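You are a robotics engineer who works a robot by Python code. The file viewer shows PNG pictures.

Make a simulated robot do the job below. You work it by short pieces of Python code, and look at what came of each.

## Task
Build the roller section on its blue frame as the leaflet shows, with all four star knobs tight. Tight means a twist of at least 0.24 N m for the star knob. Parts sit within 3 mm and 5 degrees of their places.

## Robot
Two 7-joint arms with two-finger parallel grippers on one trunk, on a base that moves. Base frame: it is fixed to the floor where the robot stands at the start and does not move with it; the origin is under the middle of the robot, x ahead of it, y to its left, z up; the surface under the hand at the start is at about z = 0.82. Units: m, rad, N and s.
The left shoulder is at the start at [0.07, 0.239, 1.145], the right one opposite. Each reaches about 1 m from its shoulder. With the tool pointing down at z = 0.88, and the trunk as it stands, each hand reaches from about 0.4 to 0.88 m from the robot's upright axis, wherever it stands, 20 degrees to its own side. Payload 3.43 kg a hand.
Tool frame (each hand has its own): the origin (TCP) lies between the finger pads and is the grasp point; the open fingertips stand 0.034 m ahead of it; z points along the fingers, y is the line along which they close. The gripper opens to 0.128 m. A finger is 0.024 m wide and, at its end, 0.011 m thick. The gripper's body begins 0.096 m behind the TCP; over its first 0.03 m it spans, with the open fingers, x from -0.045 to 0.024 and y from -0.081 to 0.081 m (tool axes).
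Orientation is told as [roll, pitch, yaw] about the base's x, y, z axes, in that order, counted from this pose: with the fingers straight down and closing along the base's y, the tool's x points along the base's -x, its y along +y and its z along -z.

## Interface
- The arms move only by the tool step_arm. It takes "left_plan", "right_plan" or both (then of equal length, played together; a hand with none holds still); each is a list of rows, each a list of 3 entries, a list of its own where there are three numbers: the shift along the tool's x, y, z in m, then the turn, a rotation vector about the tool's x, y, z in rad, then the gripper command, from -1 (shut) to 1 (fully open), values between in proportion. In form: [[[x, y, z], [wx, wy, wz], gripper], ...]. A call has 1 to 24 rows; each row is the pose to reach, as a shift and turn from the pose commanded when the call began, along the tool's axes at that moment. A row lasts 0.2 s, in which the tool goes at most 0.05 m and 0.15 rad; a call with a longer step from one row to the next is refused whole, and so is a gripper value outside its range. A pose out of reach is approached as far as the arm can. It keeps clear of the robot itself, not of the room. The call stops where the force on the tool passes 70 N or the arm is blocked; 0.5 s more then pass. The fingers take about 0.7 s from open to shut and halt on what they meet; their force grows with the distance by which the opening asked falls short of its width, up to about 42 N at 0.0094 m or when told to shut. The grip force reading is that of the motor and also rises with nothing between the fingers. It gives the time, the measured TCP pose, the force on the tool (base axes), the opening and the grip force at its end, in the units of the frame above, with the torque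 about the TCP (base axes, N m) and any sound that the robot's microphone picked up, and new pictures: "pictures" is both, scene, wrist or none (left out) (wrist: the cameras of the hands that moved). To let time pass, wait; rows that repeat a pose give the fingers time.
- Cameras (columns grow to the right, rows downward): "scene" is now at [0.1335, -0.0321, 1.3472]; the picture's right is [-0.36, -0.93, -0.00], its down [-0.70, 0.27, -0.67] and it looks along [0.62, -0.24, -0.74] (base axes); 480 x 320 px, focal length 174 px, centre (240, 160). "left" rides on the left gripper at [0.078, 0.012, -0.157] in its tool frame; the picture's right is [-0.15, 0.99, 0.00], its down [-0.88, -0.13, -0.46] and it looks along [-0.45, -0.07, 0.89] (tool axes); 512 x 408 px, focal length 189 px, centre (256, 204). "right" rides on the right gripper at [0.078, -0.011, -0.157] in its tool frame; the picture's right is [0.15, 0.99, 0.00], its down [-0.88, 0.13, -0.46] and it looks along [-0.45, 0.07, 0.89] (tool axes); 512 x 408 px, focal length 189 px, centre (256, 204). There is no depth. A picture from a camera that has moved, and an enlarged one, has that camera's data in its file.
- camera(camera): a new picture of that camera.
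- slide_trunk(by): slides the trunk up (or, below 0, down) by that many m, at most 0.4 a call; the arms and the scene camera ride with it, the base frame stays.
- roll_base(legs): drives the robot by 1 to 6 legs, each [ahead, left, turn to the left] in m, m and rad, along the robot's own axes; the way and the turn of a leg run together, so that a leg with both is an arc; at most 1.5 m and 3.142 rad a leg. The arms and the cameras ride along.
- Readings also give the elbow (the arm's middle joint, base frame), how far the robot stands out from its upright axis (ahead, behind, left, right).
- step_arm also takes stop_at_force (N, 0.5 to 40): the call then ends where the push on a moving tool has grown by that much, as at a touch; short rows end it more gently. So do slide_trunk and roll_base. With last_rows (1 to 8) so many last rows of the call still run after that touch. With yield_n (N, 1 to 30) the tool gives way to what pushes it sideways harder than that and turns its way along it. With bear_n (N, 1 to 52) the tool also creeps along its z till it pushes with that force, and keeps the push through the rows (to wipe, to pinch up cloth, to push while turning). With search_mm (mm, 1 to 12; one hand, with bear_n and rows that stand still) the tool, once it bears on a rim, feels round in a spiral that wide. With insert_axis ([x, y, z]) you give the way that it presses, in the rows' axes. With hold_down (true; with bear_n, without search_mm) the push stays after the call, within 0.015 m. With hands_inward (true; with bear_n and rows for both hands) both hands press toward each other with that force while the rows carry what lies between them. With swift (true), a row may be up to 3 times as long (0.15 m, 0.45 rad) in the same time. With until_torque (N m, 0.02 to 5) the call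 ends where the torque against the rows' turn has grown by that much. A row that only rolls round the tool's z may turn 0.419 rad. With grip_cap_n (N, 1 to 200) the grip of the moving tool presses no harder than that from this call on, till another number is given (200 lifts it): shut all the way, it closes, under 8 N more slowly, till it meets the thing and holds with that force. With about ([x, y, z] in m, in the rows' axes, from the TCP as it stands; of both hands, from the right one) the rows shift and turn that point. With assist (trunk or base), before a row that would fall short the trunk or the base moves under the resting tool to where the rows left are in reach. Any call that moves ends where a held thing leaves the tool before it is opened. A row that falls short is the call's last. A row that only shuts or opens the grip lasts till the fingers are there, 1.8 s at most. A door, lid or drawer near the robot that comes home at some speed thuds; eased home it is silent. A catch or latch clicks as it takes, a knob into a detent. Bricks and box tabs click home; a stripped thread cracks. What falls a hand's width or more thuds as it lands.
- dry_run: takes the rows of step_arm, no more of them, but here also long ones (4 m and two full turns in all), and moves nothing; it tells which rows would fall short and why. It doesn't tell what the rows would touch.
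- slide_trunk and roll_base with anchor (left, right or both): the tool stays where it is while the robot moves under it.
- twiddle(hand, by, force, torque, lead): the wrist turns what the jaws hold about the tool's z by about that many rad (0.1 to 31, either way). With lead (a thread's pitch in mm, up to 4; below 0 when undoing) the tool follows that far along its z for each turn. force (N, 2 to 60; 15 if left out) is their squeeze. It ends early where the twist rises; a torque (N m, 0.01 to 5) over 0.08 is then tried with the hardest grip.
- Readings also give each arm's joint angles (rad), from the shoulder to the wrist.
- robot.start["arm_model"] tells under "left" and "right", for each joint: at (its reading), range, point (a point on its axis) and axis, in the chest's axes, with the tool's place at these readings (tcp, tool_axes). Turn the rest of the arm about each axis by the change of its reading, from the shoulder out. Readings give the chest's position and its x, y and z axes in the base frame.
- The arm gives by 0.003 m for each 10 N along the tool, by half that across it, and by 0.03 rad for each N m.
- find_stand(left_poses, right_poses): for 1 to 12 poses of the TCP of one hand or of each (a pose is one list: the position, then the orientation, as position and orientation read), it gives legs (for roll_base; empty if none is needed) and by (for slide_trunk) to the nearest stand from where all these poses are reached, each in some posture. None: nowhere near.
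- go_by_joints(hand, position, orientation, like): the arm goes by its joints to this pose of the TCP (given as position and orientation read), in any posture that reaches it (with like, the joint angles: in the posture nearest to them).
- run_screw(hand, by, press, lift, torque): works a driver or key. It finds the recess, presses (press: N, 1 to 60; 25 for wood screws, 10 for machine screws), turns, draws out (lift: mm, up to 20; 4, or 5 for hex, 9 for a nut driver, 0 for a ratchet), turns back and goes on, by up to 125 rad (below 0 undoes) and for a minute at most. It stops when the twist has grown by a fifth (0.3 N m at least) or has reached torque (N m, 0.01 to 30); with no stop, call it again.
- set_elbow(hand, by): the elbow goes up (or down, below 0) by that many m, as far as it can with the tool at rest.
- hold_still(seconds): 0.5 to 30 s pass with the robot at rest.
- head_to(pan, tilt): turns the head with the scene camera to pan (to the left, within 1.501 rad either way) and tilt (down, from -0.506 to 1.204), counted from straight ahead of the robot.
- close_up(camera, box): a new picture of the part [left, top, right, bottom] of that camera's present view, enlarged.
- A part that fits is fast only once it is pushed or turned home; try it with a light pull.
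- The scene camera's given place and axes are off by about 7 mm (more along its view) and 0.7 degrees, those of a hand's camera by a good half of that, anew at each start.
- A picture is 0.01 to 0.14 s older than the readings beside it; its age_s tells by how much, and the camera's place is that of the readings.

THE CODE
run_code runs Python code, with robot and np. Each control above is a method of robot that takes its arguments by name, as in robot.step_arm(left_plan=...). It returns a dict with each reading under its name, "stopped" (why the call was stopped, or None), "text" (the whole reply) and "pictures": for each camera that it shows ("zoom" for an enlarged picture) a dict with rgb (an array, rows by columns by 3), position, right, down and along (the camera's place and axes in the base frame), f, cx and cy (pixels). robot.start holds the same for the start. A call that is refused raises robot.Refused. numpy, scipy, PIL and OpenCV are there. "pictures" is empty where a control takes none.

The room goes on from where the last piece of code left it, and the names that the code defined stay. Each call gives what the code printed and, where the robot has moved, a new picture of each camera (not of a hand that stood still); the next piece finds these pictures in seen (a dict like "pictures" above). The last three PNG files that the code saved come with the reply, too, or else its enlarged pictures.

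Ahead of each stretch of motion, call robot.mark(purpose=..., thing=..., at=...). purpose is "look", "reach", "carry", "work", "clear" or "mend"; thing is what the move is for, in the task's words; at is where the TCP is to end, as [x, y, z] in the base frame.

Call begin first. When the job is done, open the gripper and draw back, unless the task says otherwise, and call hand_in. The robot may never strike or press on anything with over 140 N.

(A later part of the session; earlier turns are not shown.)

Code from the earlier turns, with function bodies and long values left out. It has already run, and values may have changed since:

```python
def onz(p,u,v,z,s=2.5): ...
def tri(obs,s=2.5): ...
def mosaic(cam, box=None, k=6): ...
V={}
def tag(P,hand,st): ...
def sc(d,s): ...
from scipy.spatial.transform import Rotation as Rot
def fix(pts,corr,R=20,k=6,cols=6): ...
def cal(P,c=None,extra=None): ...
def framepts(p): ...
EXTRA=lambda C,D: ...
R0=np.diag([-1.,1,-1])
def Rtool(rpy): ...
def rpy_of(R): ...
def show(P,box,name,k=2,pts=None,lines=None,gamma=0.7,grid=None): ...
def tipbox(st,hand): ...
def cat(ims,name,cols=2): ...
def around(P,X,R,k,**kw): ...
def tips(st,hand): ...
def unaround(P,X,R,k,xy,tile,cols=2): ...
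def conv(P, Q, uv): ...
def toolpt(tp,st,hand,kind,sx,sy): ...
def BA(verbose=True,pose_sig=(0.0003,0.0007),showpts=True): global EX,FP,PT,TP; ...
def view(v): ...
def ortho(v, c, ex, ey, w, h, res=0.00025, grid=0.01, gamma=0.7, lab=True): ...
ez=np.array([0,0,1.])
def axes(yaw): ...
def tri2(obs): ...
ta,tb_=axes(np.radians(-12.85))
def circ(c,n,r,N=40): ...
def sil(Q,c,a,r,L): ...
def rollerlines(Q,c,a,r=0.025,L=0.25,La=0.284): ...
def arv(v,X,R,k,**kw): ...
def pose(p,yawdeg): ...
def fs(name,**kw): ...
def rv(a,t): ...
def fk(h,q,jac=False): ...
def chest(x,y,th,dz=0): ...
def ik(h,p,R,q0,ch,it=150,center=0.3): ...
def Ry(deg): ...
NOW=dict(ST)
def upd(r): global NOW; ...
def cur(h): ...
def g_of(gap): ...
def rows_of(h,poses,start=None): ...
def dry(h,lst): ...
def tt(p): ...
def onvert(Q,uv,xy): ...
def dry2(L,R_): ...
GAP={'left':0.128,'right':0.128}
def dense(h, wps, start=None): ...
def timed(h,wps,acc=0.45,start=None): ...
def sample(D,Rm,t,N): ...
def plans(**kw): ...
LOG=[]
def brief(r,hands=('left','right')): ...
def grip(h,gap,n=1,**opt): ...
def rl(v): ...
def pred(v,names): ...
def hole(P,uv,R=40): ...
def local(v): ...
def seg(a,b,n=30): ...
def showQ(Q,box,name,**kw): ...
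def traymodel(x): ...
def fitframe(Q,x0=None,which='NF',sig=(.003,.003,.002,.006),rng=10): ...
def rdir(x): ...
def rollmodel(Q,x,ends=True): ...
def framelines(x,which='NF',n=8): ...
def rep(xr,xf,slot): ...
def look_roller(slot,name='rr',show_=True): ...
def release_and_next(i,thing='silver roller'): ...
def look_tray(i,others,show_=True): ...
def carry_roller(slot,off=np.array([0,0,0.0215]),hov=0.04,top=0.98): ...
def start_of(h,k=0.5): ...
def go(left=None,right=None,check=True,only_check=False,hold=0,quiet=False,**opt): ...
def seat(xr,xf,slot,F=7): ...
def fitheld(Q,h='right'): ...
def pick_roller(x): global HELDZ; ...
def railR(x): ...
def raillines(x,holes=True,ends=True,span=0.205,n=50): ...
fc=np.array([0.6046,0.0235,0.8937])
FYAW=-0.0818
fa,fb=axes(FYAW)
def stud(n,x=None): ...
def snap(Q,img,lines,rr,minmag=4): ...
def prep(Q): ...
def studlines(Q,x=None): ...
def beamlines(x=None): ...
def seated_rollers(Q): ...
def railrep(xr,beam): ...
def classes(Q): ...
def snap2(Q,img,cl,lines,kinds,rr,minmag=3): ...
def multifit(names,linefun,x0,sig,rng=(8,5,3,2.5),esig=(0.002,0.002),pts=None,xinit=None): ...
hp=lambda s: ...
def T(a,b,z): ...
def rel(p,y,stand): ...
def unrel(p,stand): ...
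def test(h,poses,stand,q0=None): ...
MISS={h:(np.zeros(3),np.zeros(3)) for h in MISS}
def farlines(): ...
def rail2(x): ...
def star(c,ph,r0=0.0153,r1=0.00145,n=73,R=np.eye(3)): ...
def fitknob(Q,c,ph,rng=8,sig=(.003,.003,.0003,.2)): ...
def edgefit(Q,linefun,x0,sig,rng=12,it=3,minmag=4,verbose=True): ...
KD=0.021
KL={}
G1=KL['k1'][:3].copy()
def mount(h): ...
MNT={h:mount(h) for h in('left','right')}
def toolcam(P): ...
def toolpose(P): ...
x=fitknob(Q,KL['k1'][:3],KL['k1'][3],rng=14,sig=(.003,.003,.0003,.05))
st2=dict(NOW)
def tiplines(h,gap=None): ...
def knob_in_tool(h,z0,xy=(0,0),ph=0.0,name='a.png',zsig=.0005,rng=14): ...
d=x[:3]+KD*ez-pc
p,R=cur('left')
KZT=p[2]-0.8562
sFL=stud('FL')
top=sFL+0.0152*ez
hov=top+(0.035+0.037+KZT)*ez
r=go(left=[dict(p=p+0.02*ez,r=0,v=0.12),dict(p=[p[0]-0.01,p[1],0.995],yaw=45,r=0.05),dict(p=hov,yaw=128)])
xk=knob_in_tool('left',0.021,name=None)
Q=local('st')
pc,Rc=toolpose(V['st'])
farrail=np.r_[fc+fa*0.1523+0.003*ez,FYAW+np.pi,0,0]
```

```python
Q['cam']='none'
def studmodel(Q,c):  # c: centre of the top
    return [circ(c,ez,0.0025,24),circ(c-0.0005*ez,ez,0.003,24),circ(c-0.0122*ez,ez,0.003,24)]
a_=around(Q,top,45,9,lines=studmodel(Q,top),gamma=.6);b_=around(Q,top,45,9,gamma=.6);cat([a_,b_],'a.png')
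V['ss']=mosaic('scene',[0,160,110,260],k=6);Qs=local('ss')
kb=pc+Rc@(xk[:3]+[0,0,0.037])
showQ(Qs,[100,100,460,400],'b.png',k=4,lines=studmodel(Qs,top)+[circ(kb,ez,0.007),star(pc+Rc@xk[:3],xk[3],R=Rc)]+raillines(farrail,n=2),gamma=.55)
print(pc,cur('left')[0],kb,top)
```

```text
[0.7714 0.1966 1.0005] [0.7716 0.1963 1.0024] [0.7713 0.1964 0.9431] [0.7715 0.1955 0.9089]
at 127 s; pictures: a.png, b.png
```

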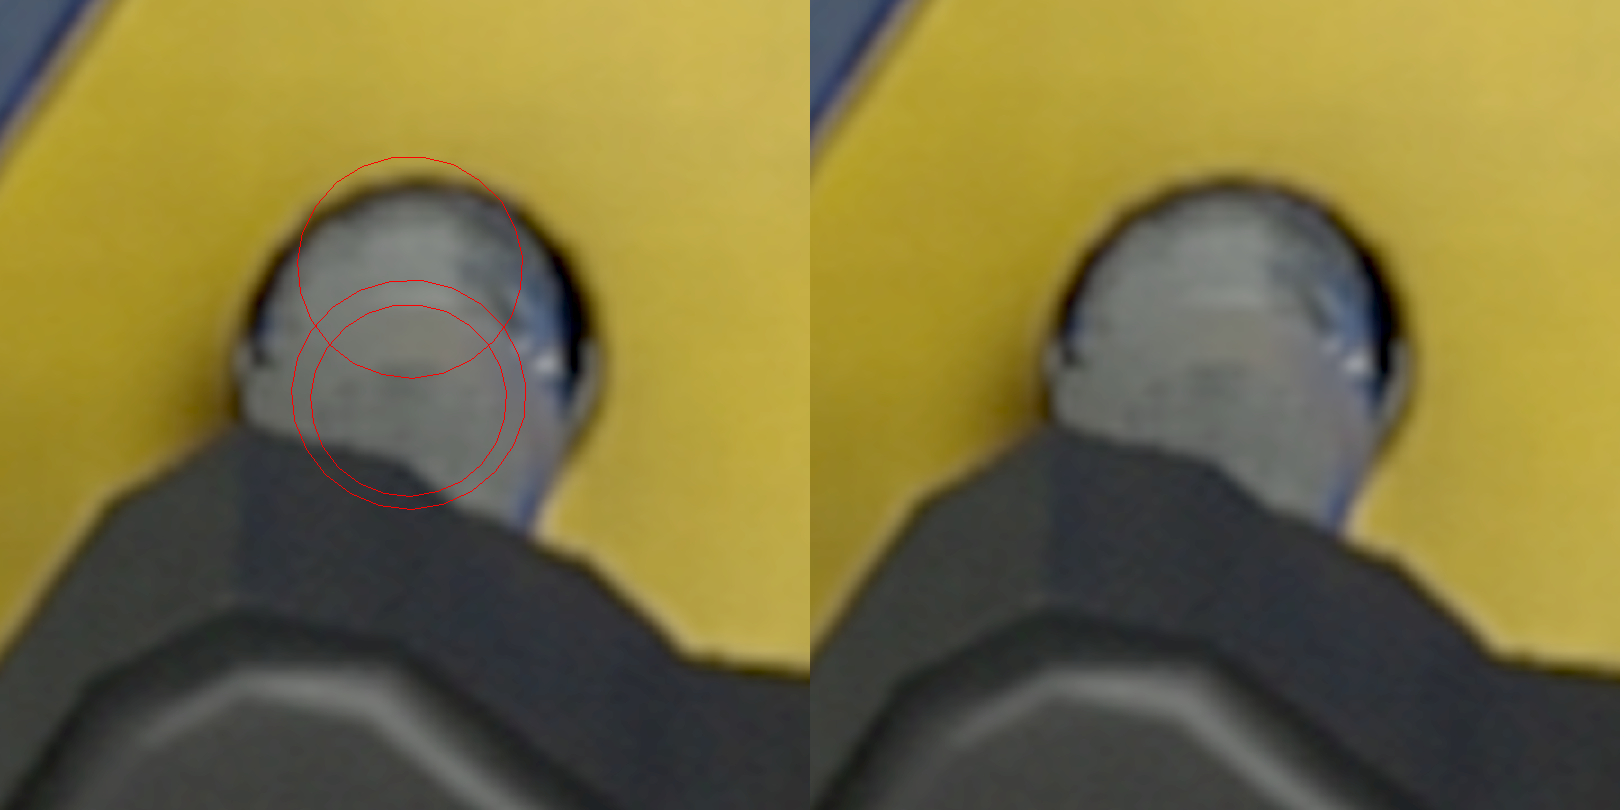

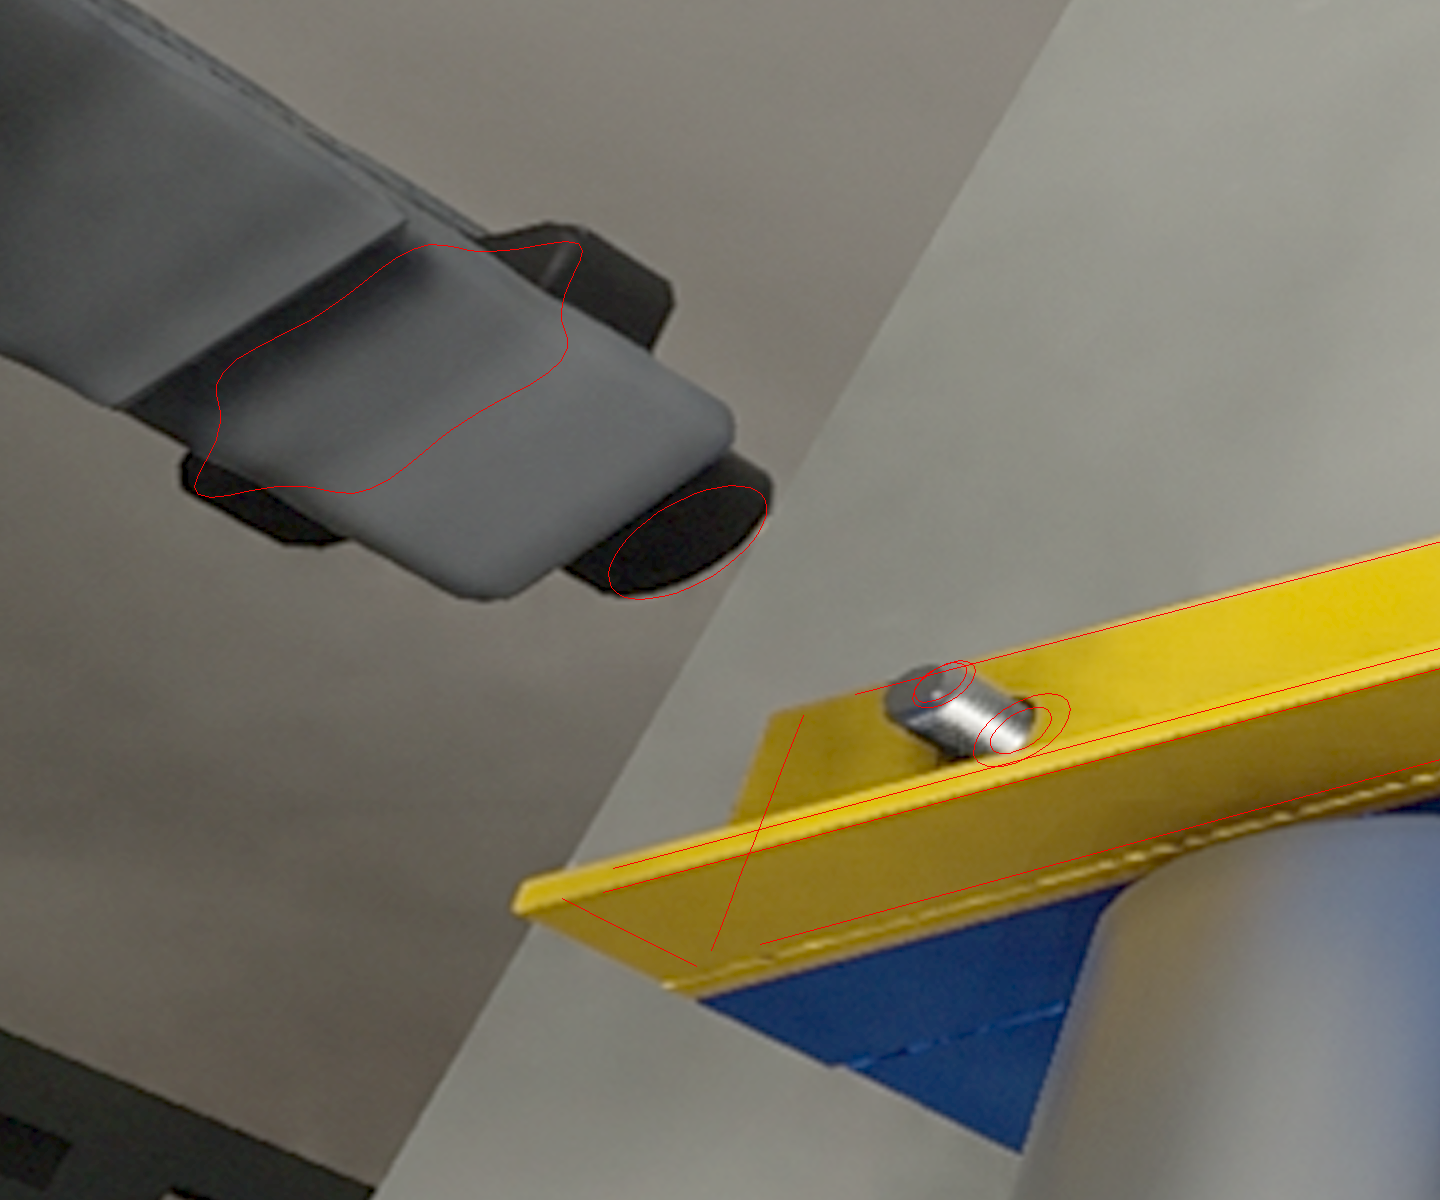

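```python
uv=unaround(Q,top,45,9,(407,470),0);S_=onz(Q,*uv,0.9089-0.0008,s=1);d=S_-kb;print(d)
p,R=cur('left');q=p+[d[0],d[1],0];zc=p[2]-0.001+d[2]+0.0008;print('contact z',zc)
MISS['left']=(np.zeros(3),np.zeros(3))
r=go(left=[dict(p=q-0.012*ez,r=0.003,v=0.03),dict(p=[q[0],q[1],zc-0.007],v=0.025)],stop_at_force=4)
V['ss']=mosaic('scene',[0,160,110,260],k=6);show(V['ss'],[150,150,420,380],'b.png',k=4,gamma=.55)
```

```text
[-0.0008  0.0009 -0.035 ]
contact z 0.9672400360873774
8 rows; left miss mm [ 0.3 -0.9  1.6] mrad [ 0.4 -2.2 -2. ]
left p [0.7711 0.1963 0.9618] rpy° [ -0.06   0.06 127.77] F [0.8, 1.5, 0.0] T [0.06, -0.01, -0.02] gap 0.0308 grip 41.7 
   q [1.768, 1.082, -1.73, 1.984, -1.484, 1.546, 0.038] elbow [0.5426, 0.4498, 1.2093]
t 129.6 stopped: stopped in row 8 (left hand): the force on the tool changed by as much as was asked; the commanded pose now lies on the row's line, as far along as the tool got base [0.2127, -0.1338, -0.055] chest [0.2193, -0.136, 1.163]
  > left joints allow a turn about the tool's z of: [2.967, -2.967]
  > stopped in row 8 (left hand): the force on the tool changed by as much as was asked; the commanded pose now lies on the row's line, as far along as the tool got
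at 130 s; pictures: scene, left, b.png
```

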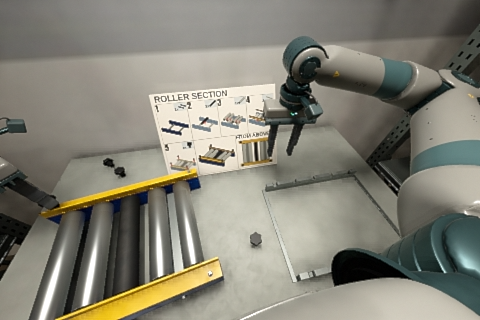

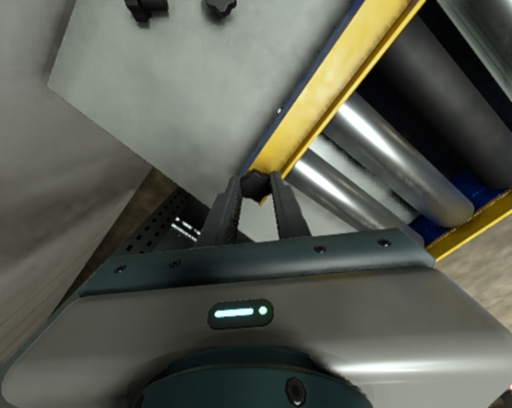

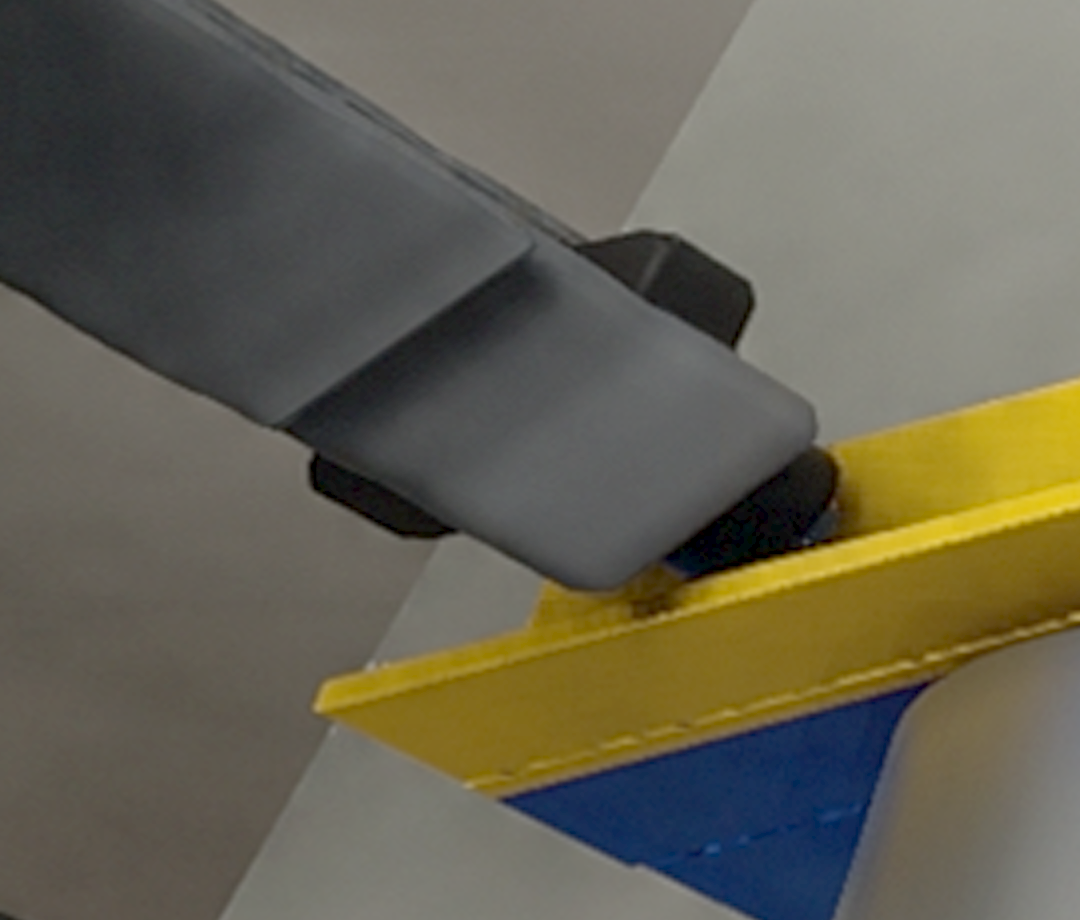

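```python
robot.mark(purpose='work',thing='star knob',at=(sFL+(0.003+0.037+0.0215)*ez).tolist())
r=upd(robot.twiddle(hand='left',by=12.6,force=15,torque=0.4,lead=1.25));LOG.append(r);brief(r,['left']);GAP['left']=r['left_finger_gap']
xk=knob_in_tool('left',0.0204,zsig=.002)
V['ss']=mosaic('scene',[0,160,110,260],k=6);show(V['ss'],[150,150,420,380],'b.png',k=4,gamma=.55)
```

```text
left p [0.7725 0.1973 0.96  ] rpy° [  1.03  -0.29 126.05] F [0.1, -0.4, 1.2] T [0.02, -0.06, 0.04] gap 0.0484 grip 0.0 
   q [1.244, 1.028, -1.035, 1.967, -1.614, 1.869, 0.003] elbow [0.5541, 0.4382, 1.1026]
t 177.7 stopped: None base [0.2127, -0.1338, -0.055] chest [0.2193, -0.1363, 1.1631]
  > fingers rolled: 12.601
  > strokes: 6
edgefit n 52 inliers 43 median px 0.72 x [ 0.0008 -0.      0.0187 -0.0262]
at 178 s; pictures: scene, left, a.png, b.png
```

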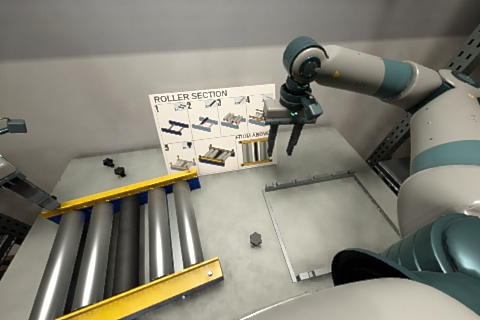

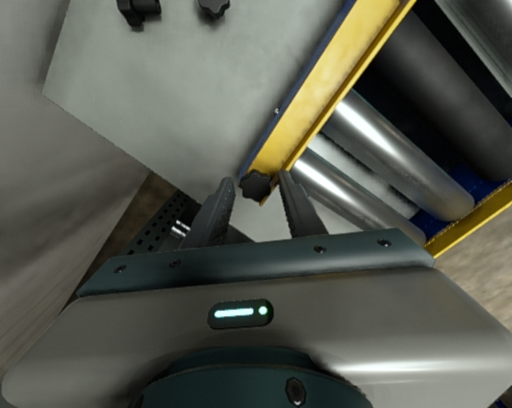

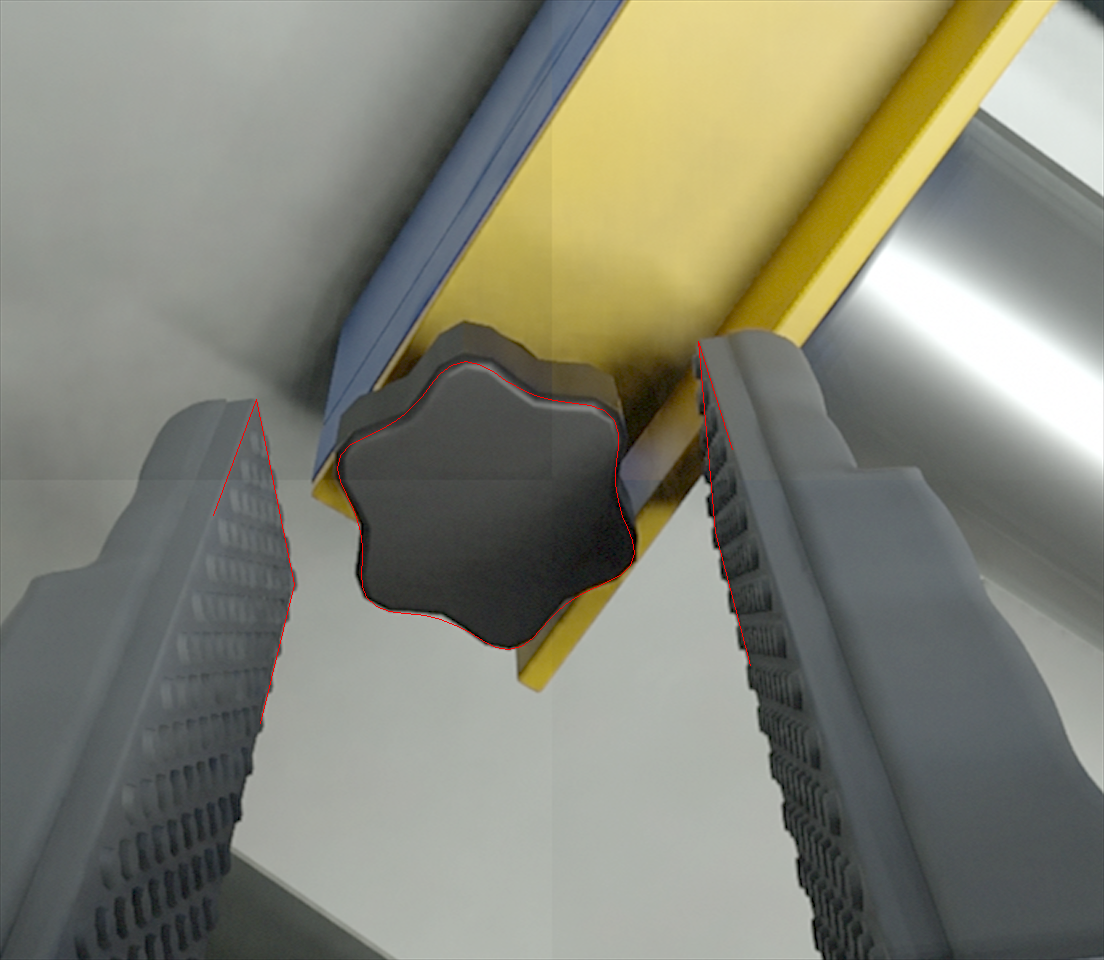

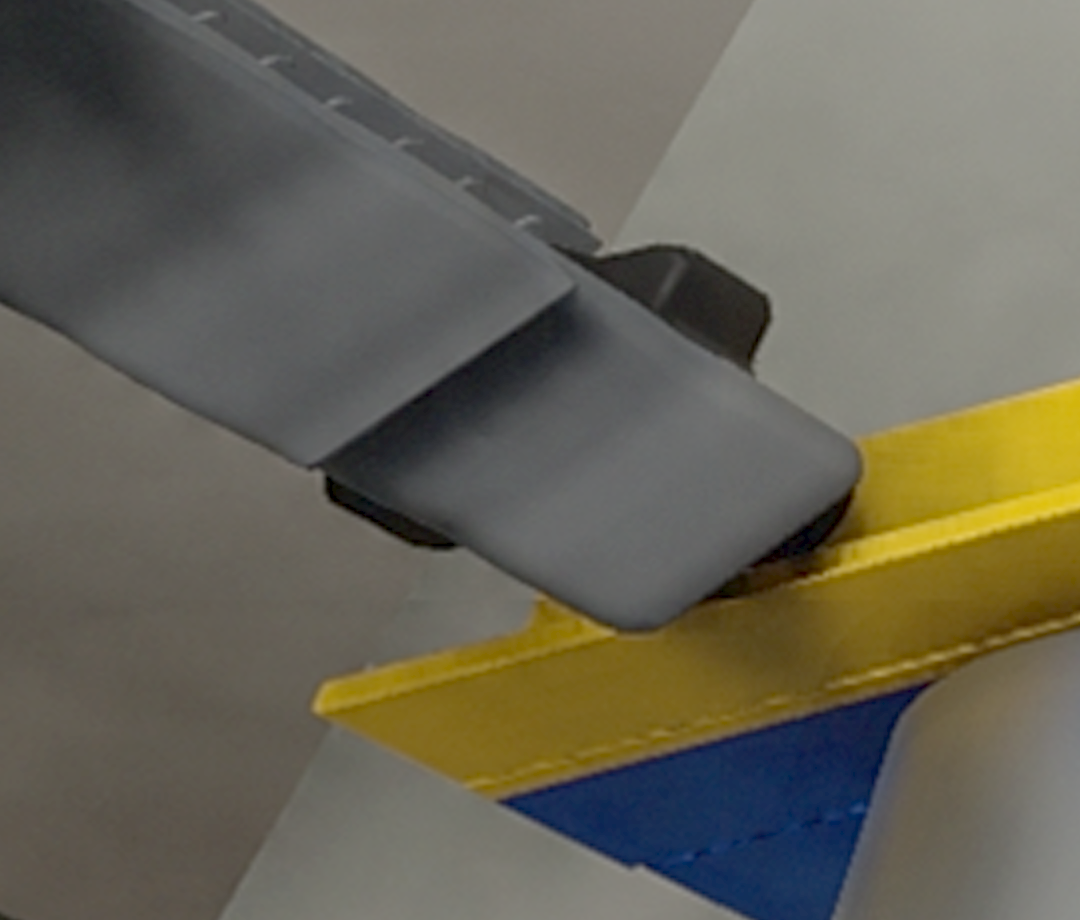

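```python
r=upd(robot.twiddle(hand='left',by=31,force=15,torque=0.4,lead=1.25));LOG.append(r);brief(r,['left']);GAP['left']=r['left_finger_gap']
xk=knob_in_tool('left',0.019,zsig=.002)
V['ss']=mosaic('scene',[0,160,110,260],k=6);show(V['ss'],[150,150,420,380],'b.png',k=4,gamma=.55)
```

```text
left p [0.7713 0.1978 0.9593] rpy° [  0.46  -1.03 170.17] F [0.4, -0.3, -0.5] T [0.0, -0.02, 0.0] gap 0.0489 grip 0.0 
   q [1.115, 0.977, -0.85, 1.967, -1.669, 1.976, 0.764] elbow [0.5611, 0.4274, 1.0705]
t 252.0 stopped: the twist at the wrist rose to the torque asked for base [0.2127, -0.1338, -0.055] chest [0.2193, -0.1363, 1.1631]
  > fingers rolled: 13.282
  > strokes: 8
  > stopped: the twist at the wrist rose to the torque asked for
edgefit n 57 inliers 50 median px 0.7 x [-0.0008  0.0007  0.0245  0.0407]
at 252 s; pictures: scene, left, a.png, b.png
```

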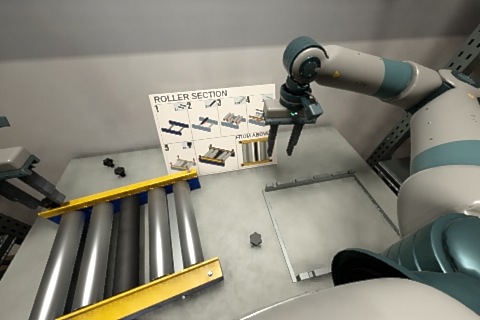

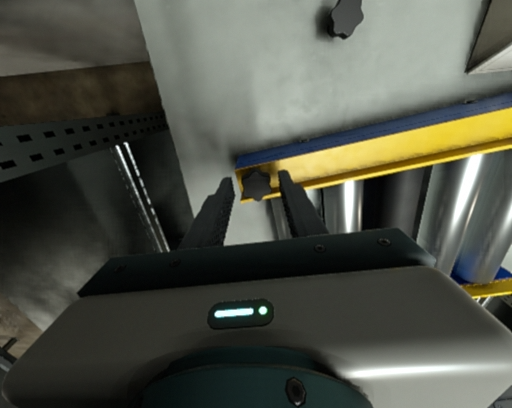

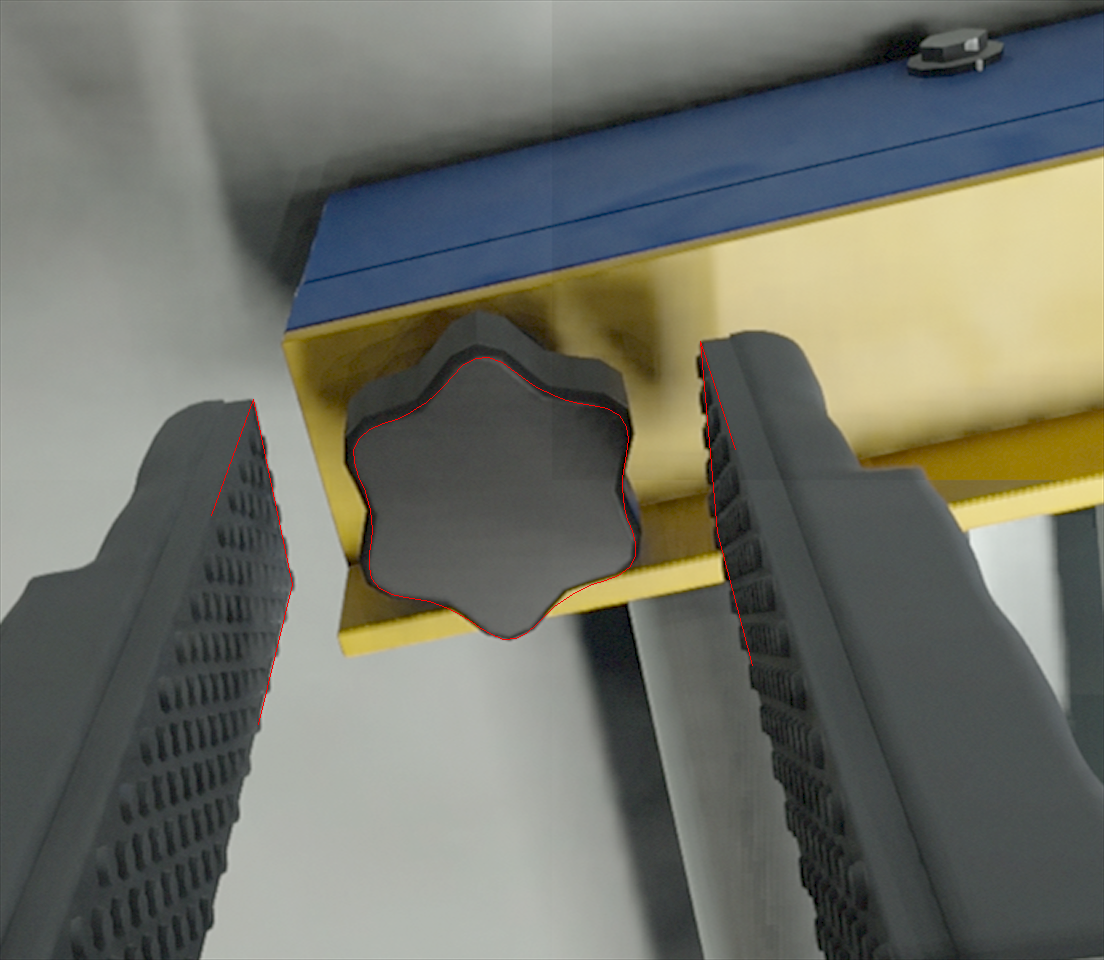

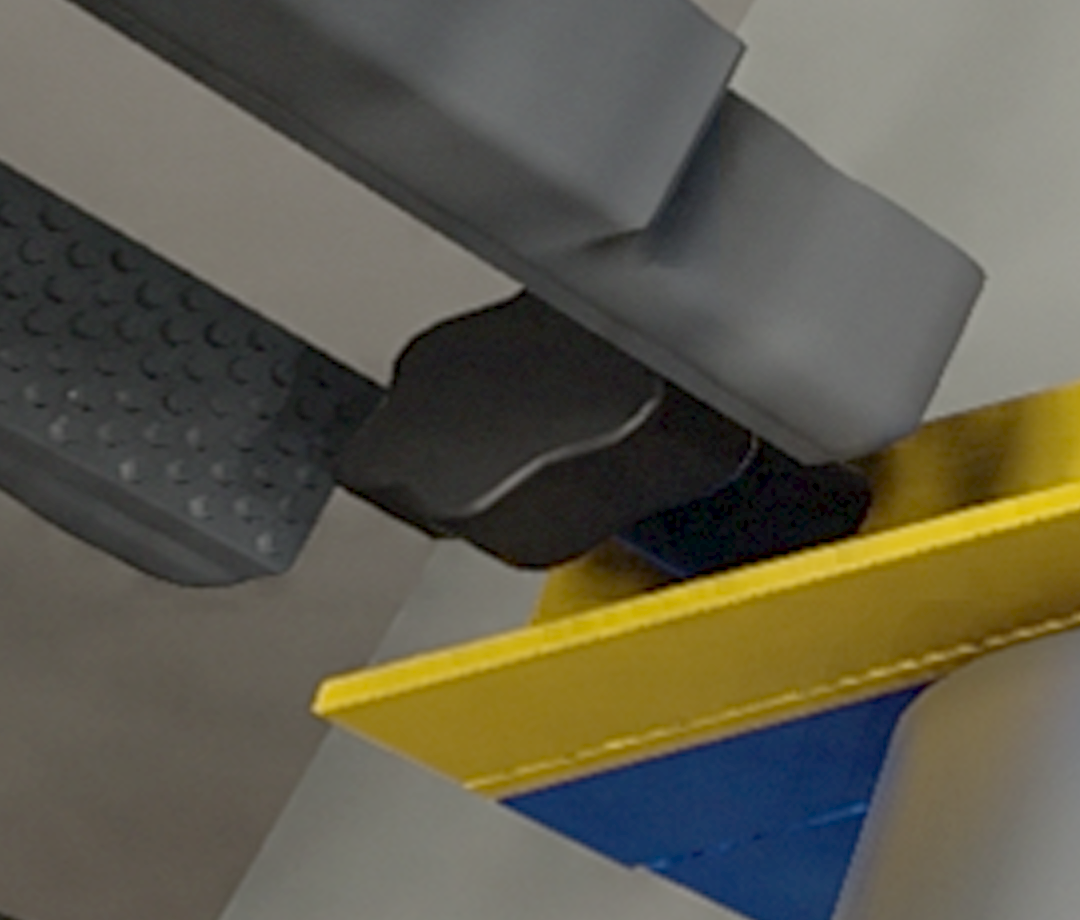

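```python
ph0=NOW['left_orientation'][2]-xk[3]
r=grip('left',0.0);y0=r['left_orientation'][2]
r=upd(robot.step_arm(left_plan=[[[0,0,0],[0,0,0.012*(i+1)],-1] for i in range(16)],until_torque=0.33));LOG.append(r);brief(r,['left'])
print('hand turned',y0-r['left_orientation'][2])
xk2=knob_in_tool('left',xk[2],zsig=.001,name=None);print('knob turned',ph0-(NOW['left_orientation'][2]-xk2[3]))
```

```text
left p [0.7712 0.1973 0.9593] rpy° [  0.46  -0.8  170.17] F [-0.2, -2.3, 0.2] T [0.0, 0.0, 0.01] gap 0.031 grip 42.2 
   q [1.114, 0.979, -0.848, 1.97, -1.669, 1.972, 0.766] elbow [0.5611, 0.4274, 1.0705]
t 252.6 stopped: None base [0.2127, -0.1338, -0.055] chest [0.2192, -0.1365, 1.1631]
  > left joints allow a turn about the tool's z of: [3.665, -2.094]
left p [0.7712 0.1973 0.9593] rpy° [  0.69  -0.92 169.37] F [0.1, -1.1, -0.8] T [-0.04, 0.01, -0.1] gap 0.0309 grip 42.3 
   q [1.147, 0.995, -0.902, 1.969, -1.653, 1.939, 0.752] elbow [0.5568, 0.4335, 1.0797]
t 253.8 stopped: stopped in row 4 (left hand): the torque grew by the amount asked; the commanded pose is now the measured one base [0.2127, -0.1338, -0.055] chest [0.2198, -0.135, 1.1655]
  > left joints allow a turn about the tool's z of: [3.665, -2.269]
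  > stopped in row 4 (left hand): the torque grew by the amount asked; the commanded pose is now the measured one
hand turned 0.014000000000000234
edgefit n 59 inliers 43 median px 0.84 x [0.002  0.0004 0.0196 0.0608]
knob turned 0.03415395538471078
at 254 s; pictures: scene, left, 793_zoom.png, 794_zoom.png, 795_zoom.png
```

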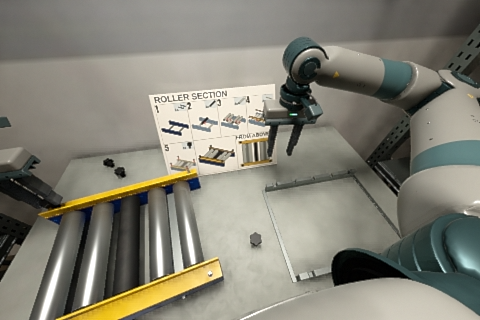

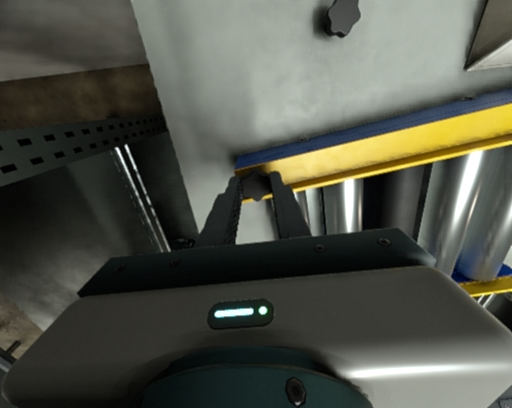

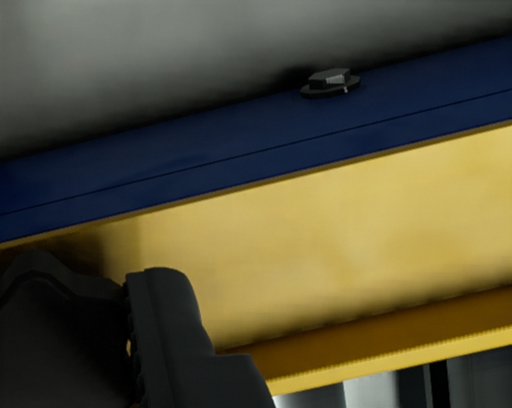

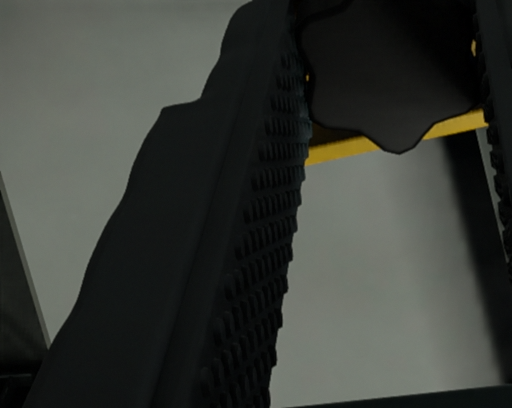

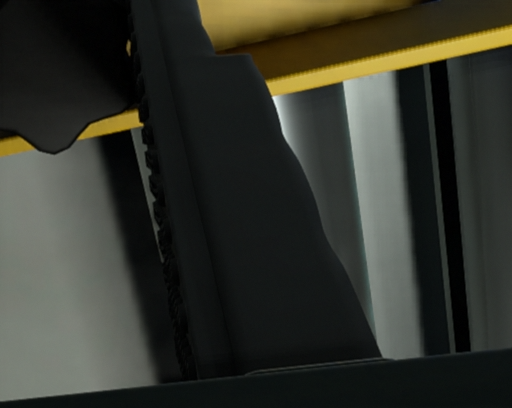

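```python
def knobR(az,el,ph):
    u=np.array([np.cos(el)*np.cos(az),np.cos(el)*np.sin(az),np.sin(el)])  # head -> stem
    s=np.array([-np.sin(az),np.cos(az),0]);w=np.cross(u,s);R=np.stack([s,w,u],1);return R@rv(ez,ph)
def knoblines(Q,H,R,Ltot=0.037,th=0.013,rs=0.008,full=True):
    u=R[:,2];L=[seg(*l,12) for l in sil(Q,H+u*(th+Ltot)/2,u,rs,Ltot-th-0.003)]
    L.append(circ(H+u*Ltot,u,rs,36))
    if full: L+=[star(H+u*0.0007,0,r0=0.0159,R=R),star(H+u*(th-0.0007),0,r0=0.0159,R=R)]
    return L
Qa=local('kf');Qb=local('sf');Qb=cal(V['sf'],None,np.array([3.0,-1.3,0.9,-0.6,5.1,-0.3])*1e-3)
E0,e=tri([(Qa,592,654),(Qb,929/2,912/2)],s=1);print(E0,e)
E0=onz(Qa,592,654,0.8192+0.0076,s=1);H0=onz(Qa,746,824,0.8192+0.019,s=1);print(E0,H0,np.linalg.norm(E0-H0),np.degrees(np.arctan2((E0-H0)[1],(E0-H0)[0])))
az=np.arctan2((E0-H0)[1],(E0-H0)[0]);el=-0.30
Rk=knobR(az,el,0);Hk=E0-Rk[:,2]*0.037
a_=showQ(Qa,[520,590,860,910],None,k=2.4,lines=knoblines(Qa,Hk,Rk),gamma=.5);b_=showQ(Qb,[395,395,495,485],None,k=8,lines=knoblines(Qb,Hk,Rk),gamma=.45);cat([a_,b_],'a.png')
V['kc']=mosaic('left',[280,0,400,60],k=6);show(V['kc'],[0,0,720,360],'b.png',k=1.5)
```

```text
[0.9484 0.0902 0.8344] [0.2, 0.2]
[0.9494 0.0877 0.8268] [0.9804 0.1114 0.8382] 0.0406731057742311 -142.60324312292798
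at 254 s; pictures: a.png, b.png
```

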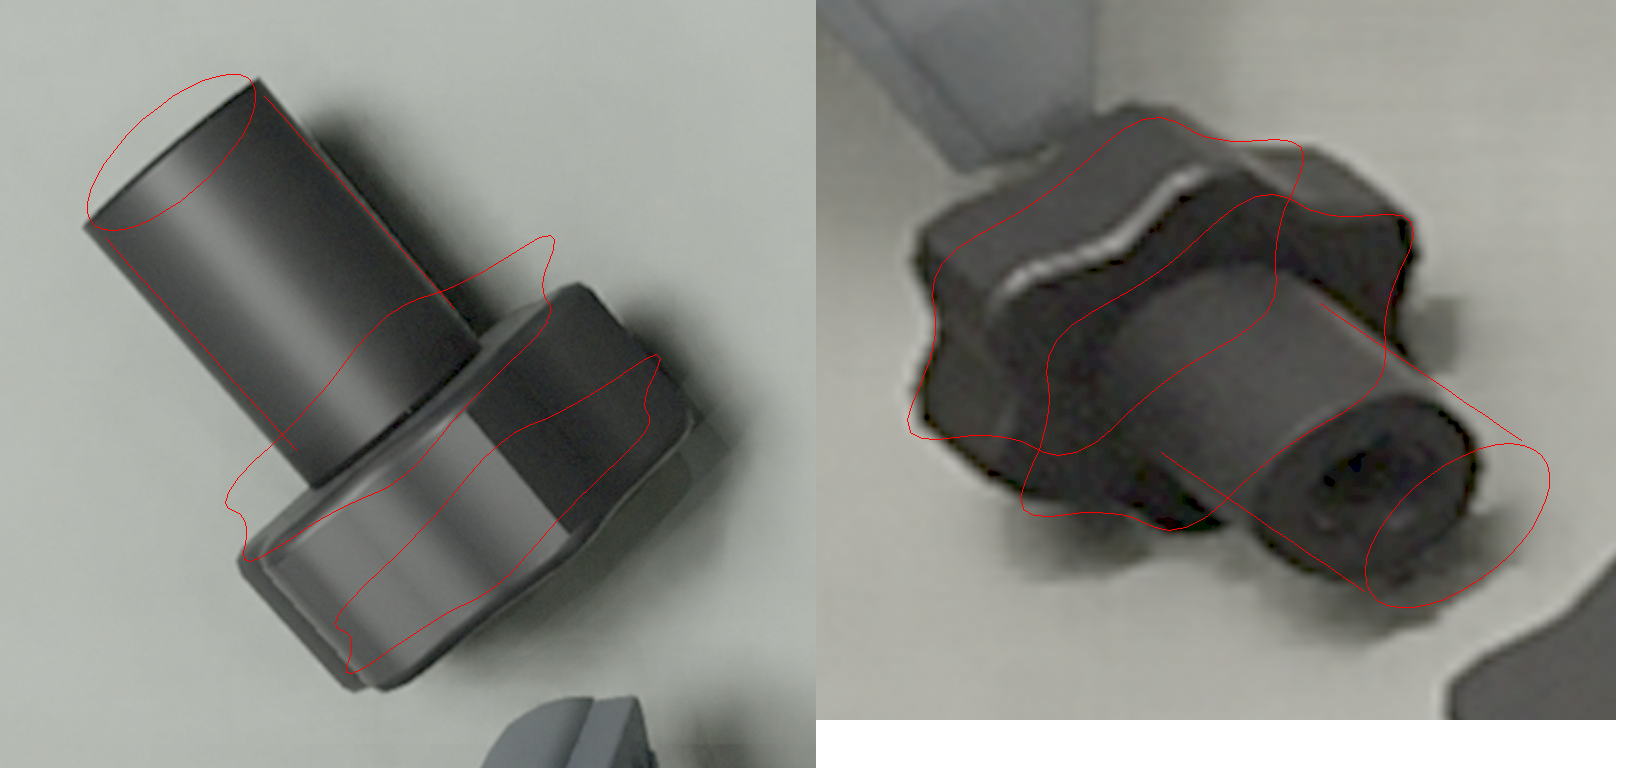

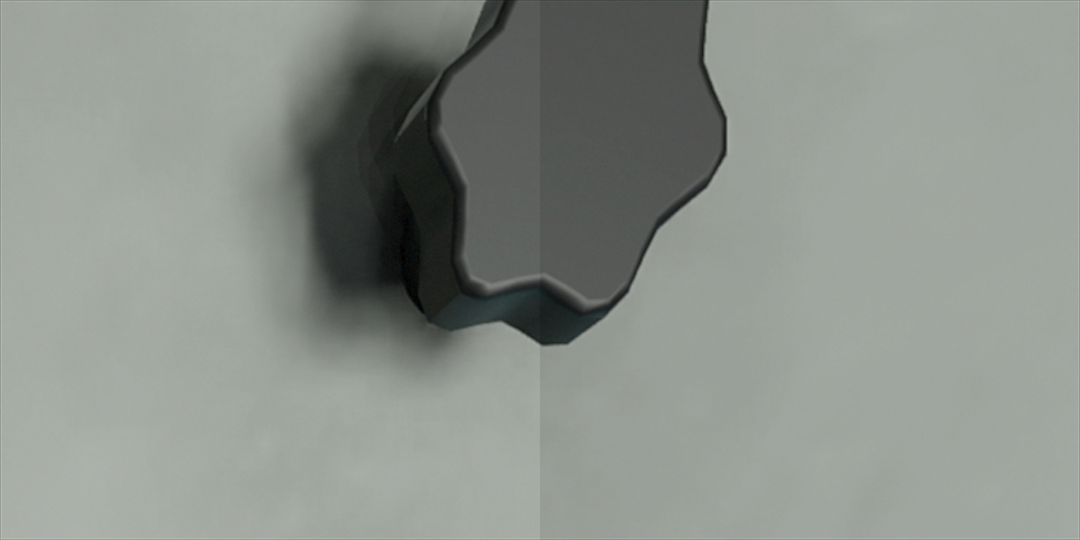

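```python
zc=0.8192+0.0154
E0=onz(Qa,592,654,zc,s=1)
def km(x,Q,**kw):
    Rk=knobR(x[3],x[4],0);return knoblines(Q,x[:3]-Rk[:,2]*x[5],Rk,Ltot=x[5],th=x[6],rs=x[7],**kw)
xl=edgefit(Qa,lambda x:km(x,Qa),np.r_[E0,np.radians(-143),0,0.038,0.014,0.008],np.array([.002,.002,.0004,.03,.005,.002,.002,.0005]),rng=10,it=4)
print(np.degrees(xl[3]))
a_=showQ(Qa,[520,590,860,910],None,k=2.4,lines=km(xl,Qa),gamma=.5);b_=showQ(Qb,[395,395,495,485],None,k=8,lines=km(xl,Qb),gamma=.45);cat([a_,b_],'a.png')
```

```text
edgefit n 120 inliers 109 median px 0.5 x [ 0.9486  0.0899  0.8345 -2.608  -0.0026  0.0384  0.0142  0.0084]
-149.42801550554756
at 254 s; pictures: a.png
```

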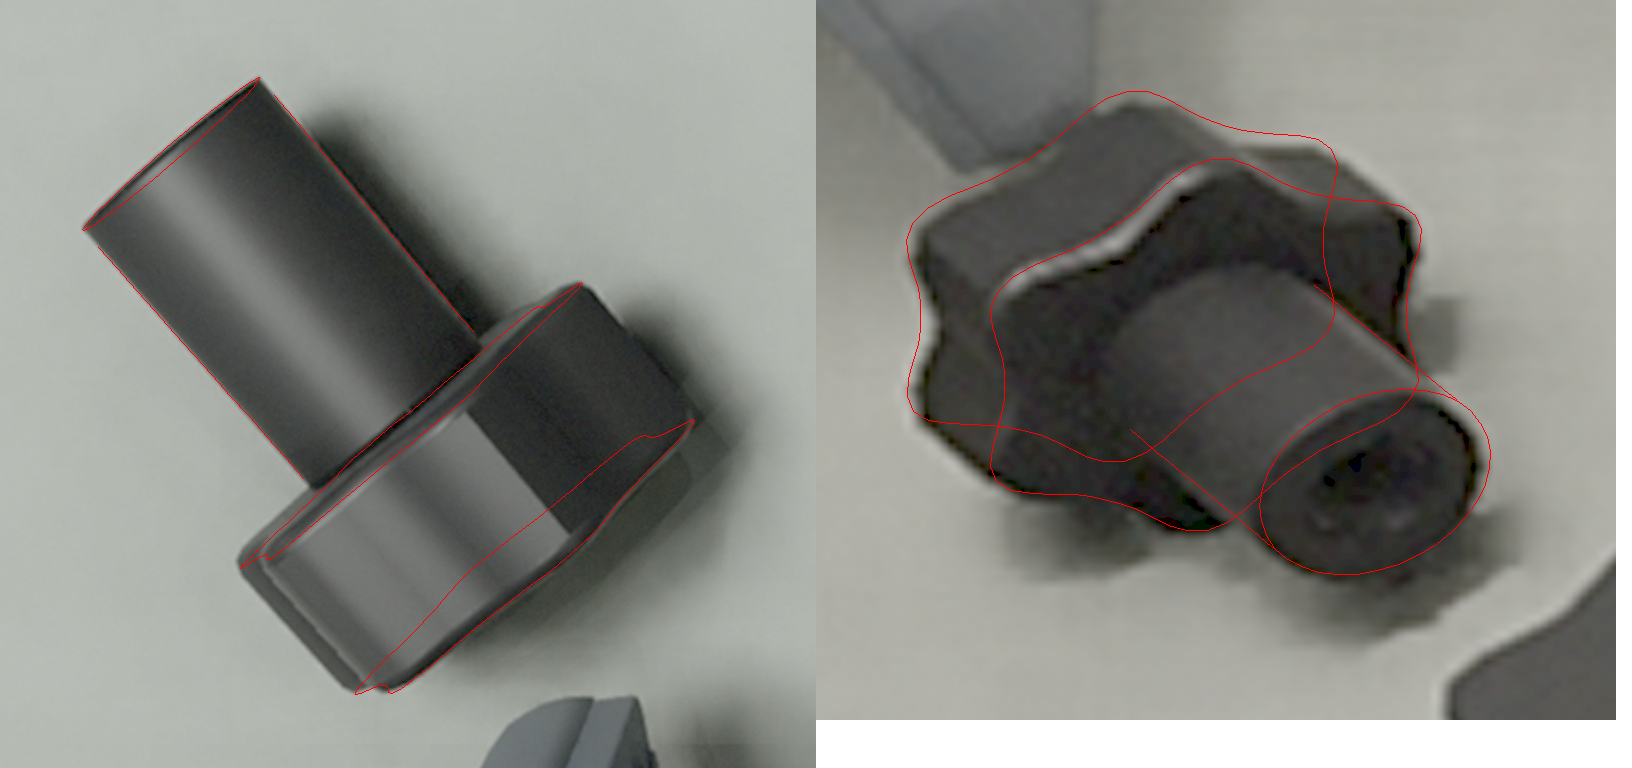

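```python
bx,by,bth=NOW['robot x, y, heading'];CH=(np.array(NOW['chest position']),np.array(NOW['chest axes']).T)
def handover(kp,psi,al):
    # kp: centre of the knob's top
    RL=rv(ez,np.radians(psi))@rv([0,1,0],-np.radians(90-al))@R0
    up=-RL[:,0];pL=kp-up*0.032-RL[:,2]*0.026
    outs=[]
    for s in(1,-1):
        z=-up;y=s*RL[:,2];RR=np.stack([np.cross(y,z),y,z],1);outs.append((kp+up*0.021,RR))
    return (pL,RL),outs
qL0=np.array([1.58,0.6,-1.7,1.3,-1.53,1.45,-1.8]);qR0=np.array(NOW['right_joint angles']);res_=[]
for kx,ky in[(0.70,-0.10),(0.74,-0.10),(0.70,-0.18),(0.74,-0.18),(0.78,-0.05)]:
  for psi in(-90,-70,-50):
    for al in(25,45):
        kp=np.array([kx,ky,1.02]);(pL,RL),outs=handover(kp,psi,al)
        ql,e1,m1,el1=ik('left',pL,RL,qL0,CH,it=60);qr,e2,m2,el2=ik('right',*outs[1],qR0,CH,it=60)
        res_.append((min(m1.min(),m2.min())-100*(e1+e2),kx,ky,psi,al,ql.round(2),qr.round(2),tt(el1),tt(el2),tt(outs[1][0]-0.236*outs[1][1][:,2])))
for t_ in sorted(res_,key=lambda t:-t[0])[:10]: print(round(t_[0],2),*t_[1:])
```

```text
0.21 0.74 -0.18 -70 45 [ 1.82  0.73 -1.83  2.3  -1.91  0.68 -2.54] [ 1.3   0.59 -1.07  1.8  -1.15  1.4  -2.36] [0.55  0.482 1.242] [ 0.743 -0.457  1.081] [ 0.86  -0.164  1.202]
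0.16 0.74 -0.18 -70 25 [ 1.41  0.87 -1.59  2.35 -2.37  0.52 -2.44] [ 1.62  0.54 -1.4   1.84 -1.21  1.4  -2.23] [0.51  0.518 1.116] [ 0.761 -0.429  1.192] [ 0.82  -0.102  1.253]
0.16 0.74 -0.1 -70 25 [ 1.72  1.06 -1.98  2.36 -2.28  0.23 -2.53] [ 1.64  0.36 -1.42  1.77 -1.24  1.35 -2.14] [0.441 0.559 1.188] [ 0.775 -0.357  1.198] [ 0.803 -0.024  1.253]
0.15 0.74 -0.1 -70 45 [ 1.77  0.96 -1.76  2.33 -1.71  0.71 -2.85] [ 1.34  0.44 -1.14  1.77 -1.22  1.32 -2.26] [0.475 0.54  1.212] [ 0.763 -0.394  1.087] [ 0.842 -0.086  1.202]
0.11 0.78 -0.05 -50 45 [ 1.7   1.02 -1.66  2.4  -2.01  0.89 -2.4 ] [ 1.38  0.16 -1.13  1.29 -1.13  1.61 -2.71] [0.454 0.552 1.193] [ 0.773 -0.274  1.1  ] [0.916 0.015 1.202]
0.09 0.7 -0.18 -70 45 [ 1.76  0.74 -1.74  2.42 -2.    0.78 -2.42] [ 1.29  0.64 -1.07  1.94 -1.16  1.35 -2.27] [0.55  0.485 1.223] [ 0.735 -0.476  1.081] [ 0.821 -0.172  1.202]
0.06 0.74 -0.18 -50 45 [ 1.62  0.64 -1.56  2.45 -2.22  1.17 -2.  ] [ 1.32  0.46 -1.07  1.58 -1.05  1.66 -2.69] [0.588 0.453 1.182] [ 0.76  -0.402  1.084] [ 0.906 -0.121  1.202]
0.06 0.7 -0.1 -70 45 [ 1.79  0.99 -1.78  2.45 -1.81  0.72 -2.71] [ 1.34  0.48 -1.15  1.91 -1.24  1.27 -2.17] [0.465 0.545 1.216] [ 0.759 -0.41   1.087] [ 0.803 -0.094  1.202]
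0.05 0.78 -0.05 -50 25 [ 1.05  1.11 -1.18  2.46 -2.45  0.72 -2.39] [ 1.61  0.14 -1.38  1.39 -1.19  1.55 -2.61] [0.397 0.564 1.068] [ 0.777 -0.263  1.188] [0.858 0.059 1.253]
0.04 0.7 -0.18 -70 25 [ 1.26  0.87 -1.44  2.47 -2.4   0.66 -2.44] [ 1.63  0.57 -1.4   1.98 -1.22  1.36 -2.13] [0.5   0.517 1.078] [ 0.756 -0.443  1.193] [ 0.781 -0.111  1.253]
at 254 s; pictures: none, as the robot has not moved
```

```python
p,R=cur('left');robot.mark(purpose='clear',thing='star knob',at=(p+0.03*ez).tolist())
r=grip('left',0.056)
G2=KL['k2'][:3].copy();G2[2]=0.8562+KD;y2=np.degrees(KL['k2'][3])+60
robot.mark(purpose='reach',thing='star knob',at=G2.tolist())
p,R=cur('left');MISS['left']=(np.zeros(3),np.zeros(3))
r=go(left=[dict(p=p+0.02*ez,r=0,v=0.12),dict(p=p+0.04*ez,r=0.02),dict(p=[G2[0],G2[1],0.975],yaw=y2+10,r=0.04),dict(p=G2+0.04*ez,yaw=y2,v=0.15)])
xk=knob_in_tool('left',KD+0.04,zsig=.001,rng=20)
```

```text
left p [0.7714 0.198  0.9594] rpy° [  0.63  -0.97 169.88] F [0.7, -0.2, -0.6] T [-0.01, 0.0, 0.0] gap 0.056 grip 0.0 
   q [1.147, 0.995, -0.902, 1.967, -1.653, 1.941, 0.759] elbow [0.5589, 0.4326, 1.0825]
t 254.3 stopped: None base [0.2127, -0.1338, -0.055] chest [0.2198, -0.1349, 1.1655]
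  > left joints allow a turn about the tool's z of: [3.665, -2.269]
16 rows; left miss mm [-1. -3.  0.] mrad [-2.2 -2.3 -6.1]
left p [0.8917 0.0551 0.9172] rpy° [-0.17  0.06 64.17] F [0.0, 0.7, -0.7] T [-0.01, -0.01, 0.0] gap 0.056 grip 0.0 
   q [1.464, 0.649, -1.419, 1.573, -1.66, 1.655, -1.054] elbow [0.6685, 0.3142, 1.1311]
t 258.0 stopped: None base [0.2127, -0.1338, -0.055] chest [0.2199, -0.1354, 1.1626]
  > left joints allow a turn about the tool's z of: [1.92, -4.014]
edgefit n 49 inliers 36 median px 0.72 x [ 0.0005  0.001   0.0597 -0.0088]
at 258 s; pictures: scene, left, a.png
```

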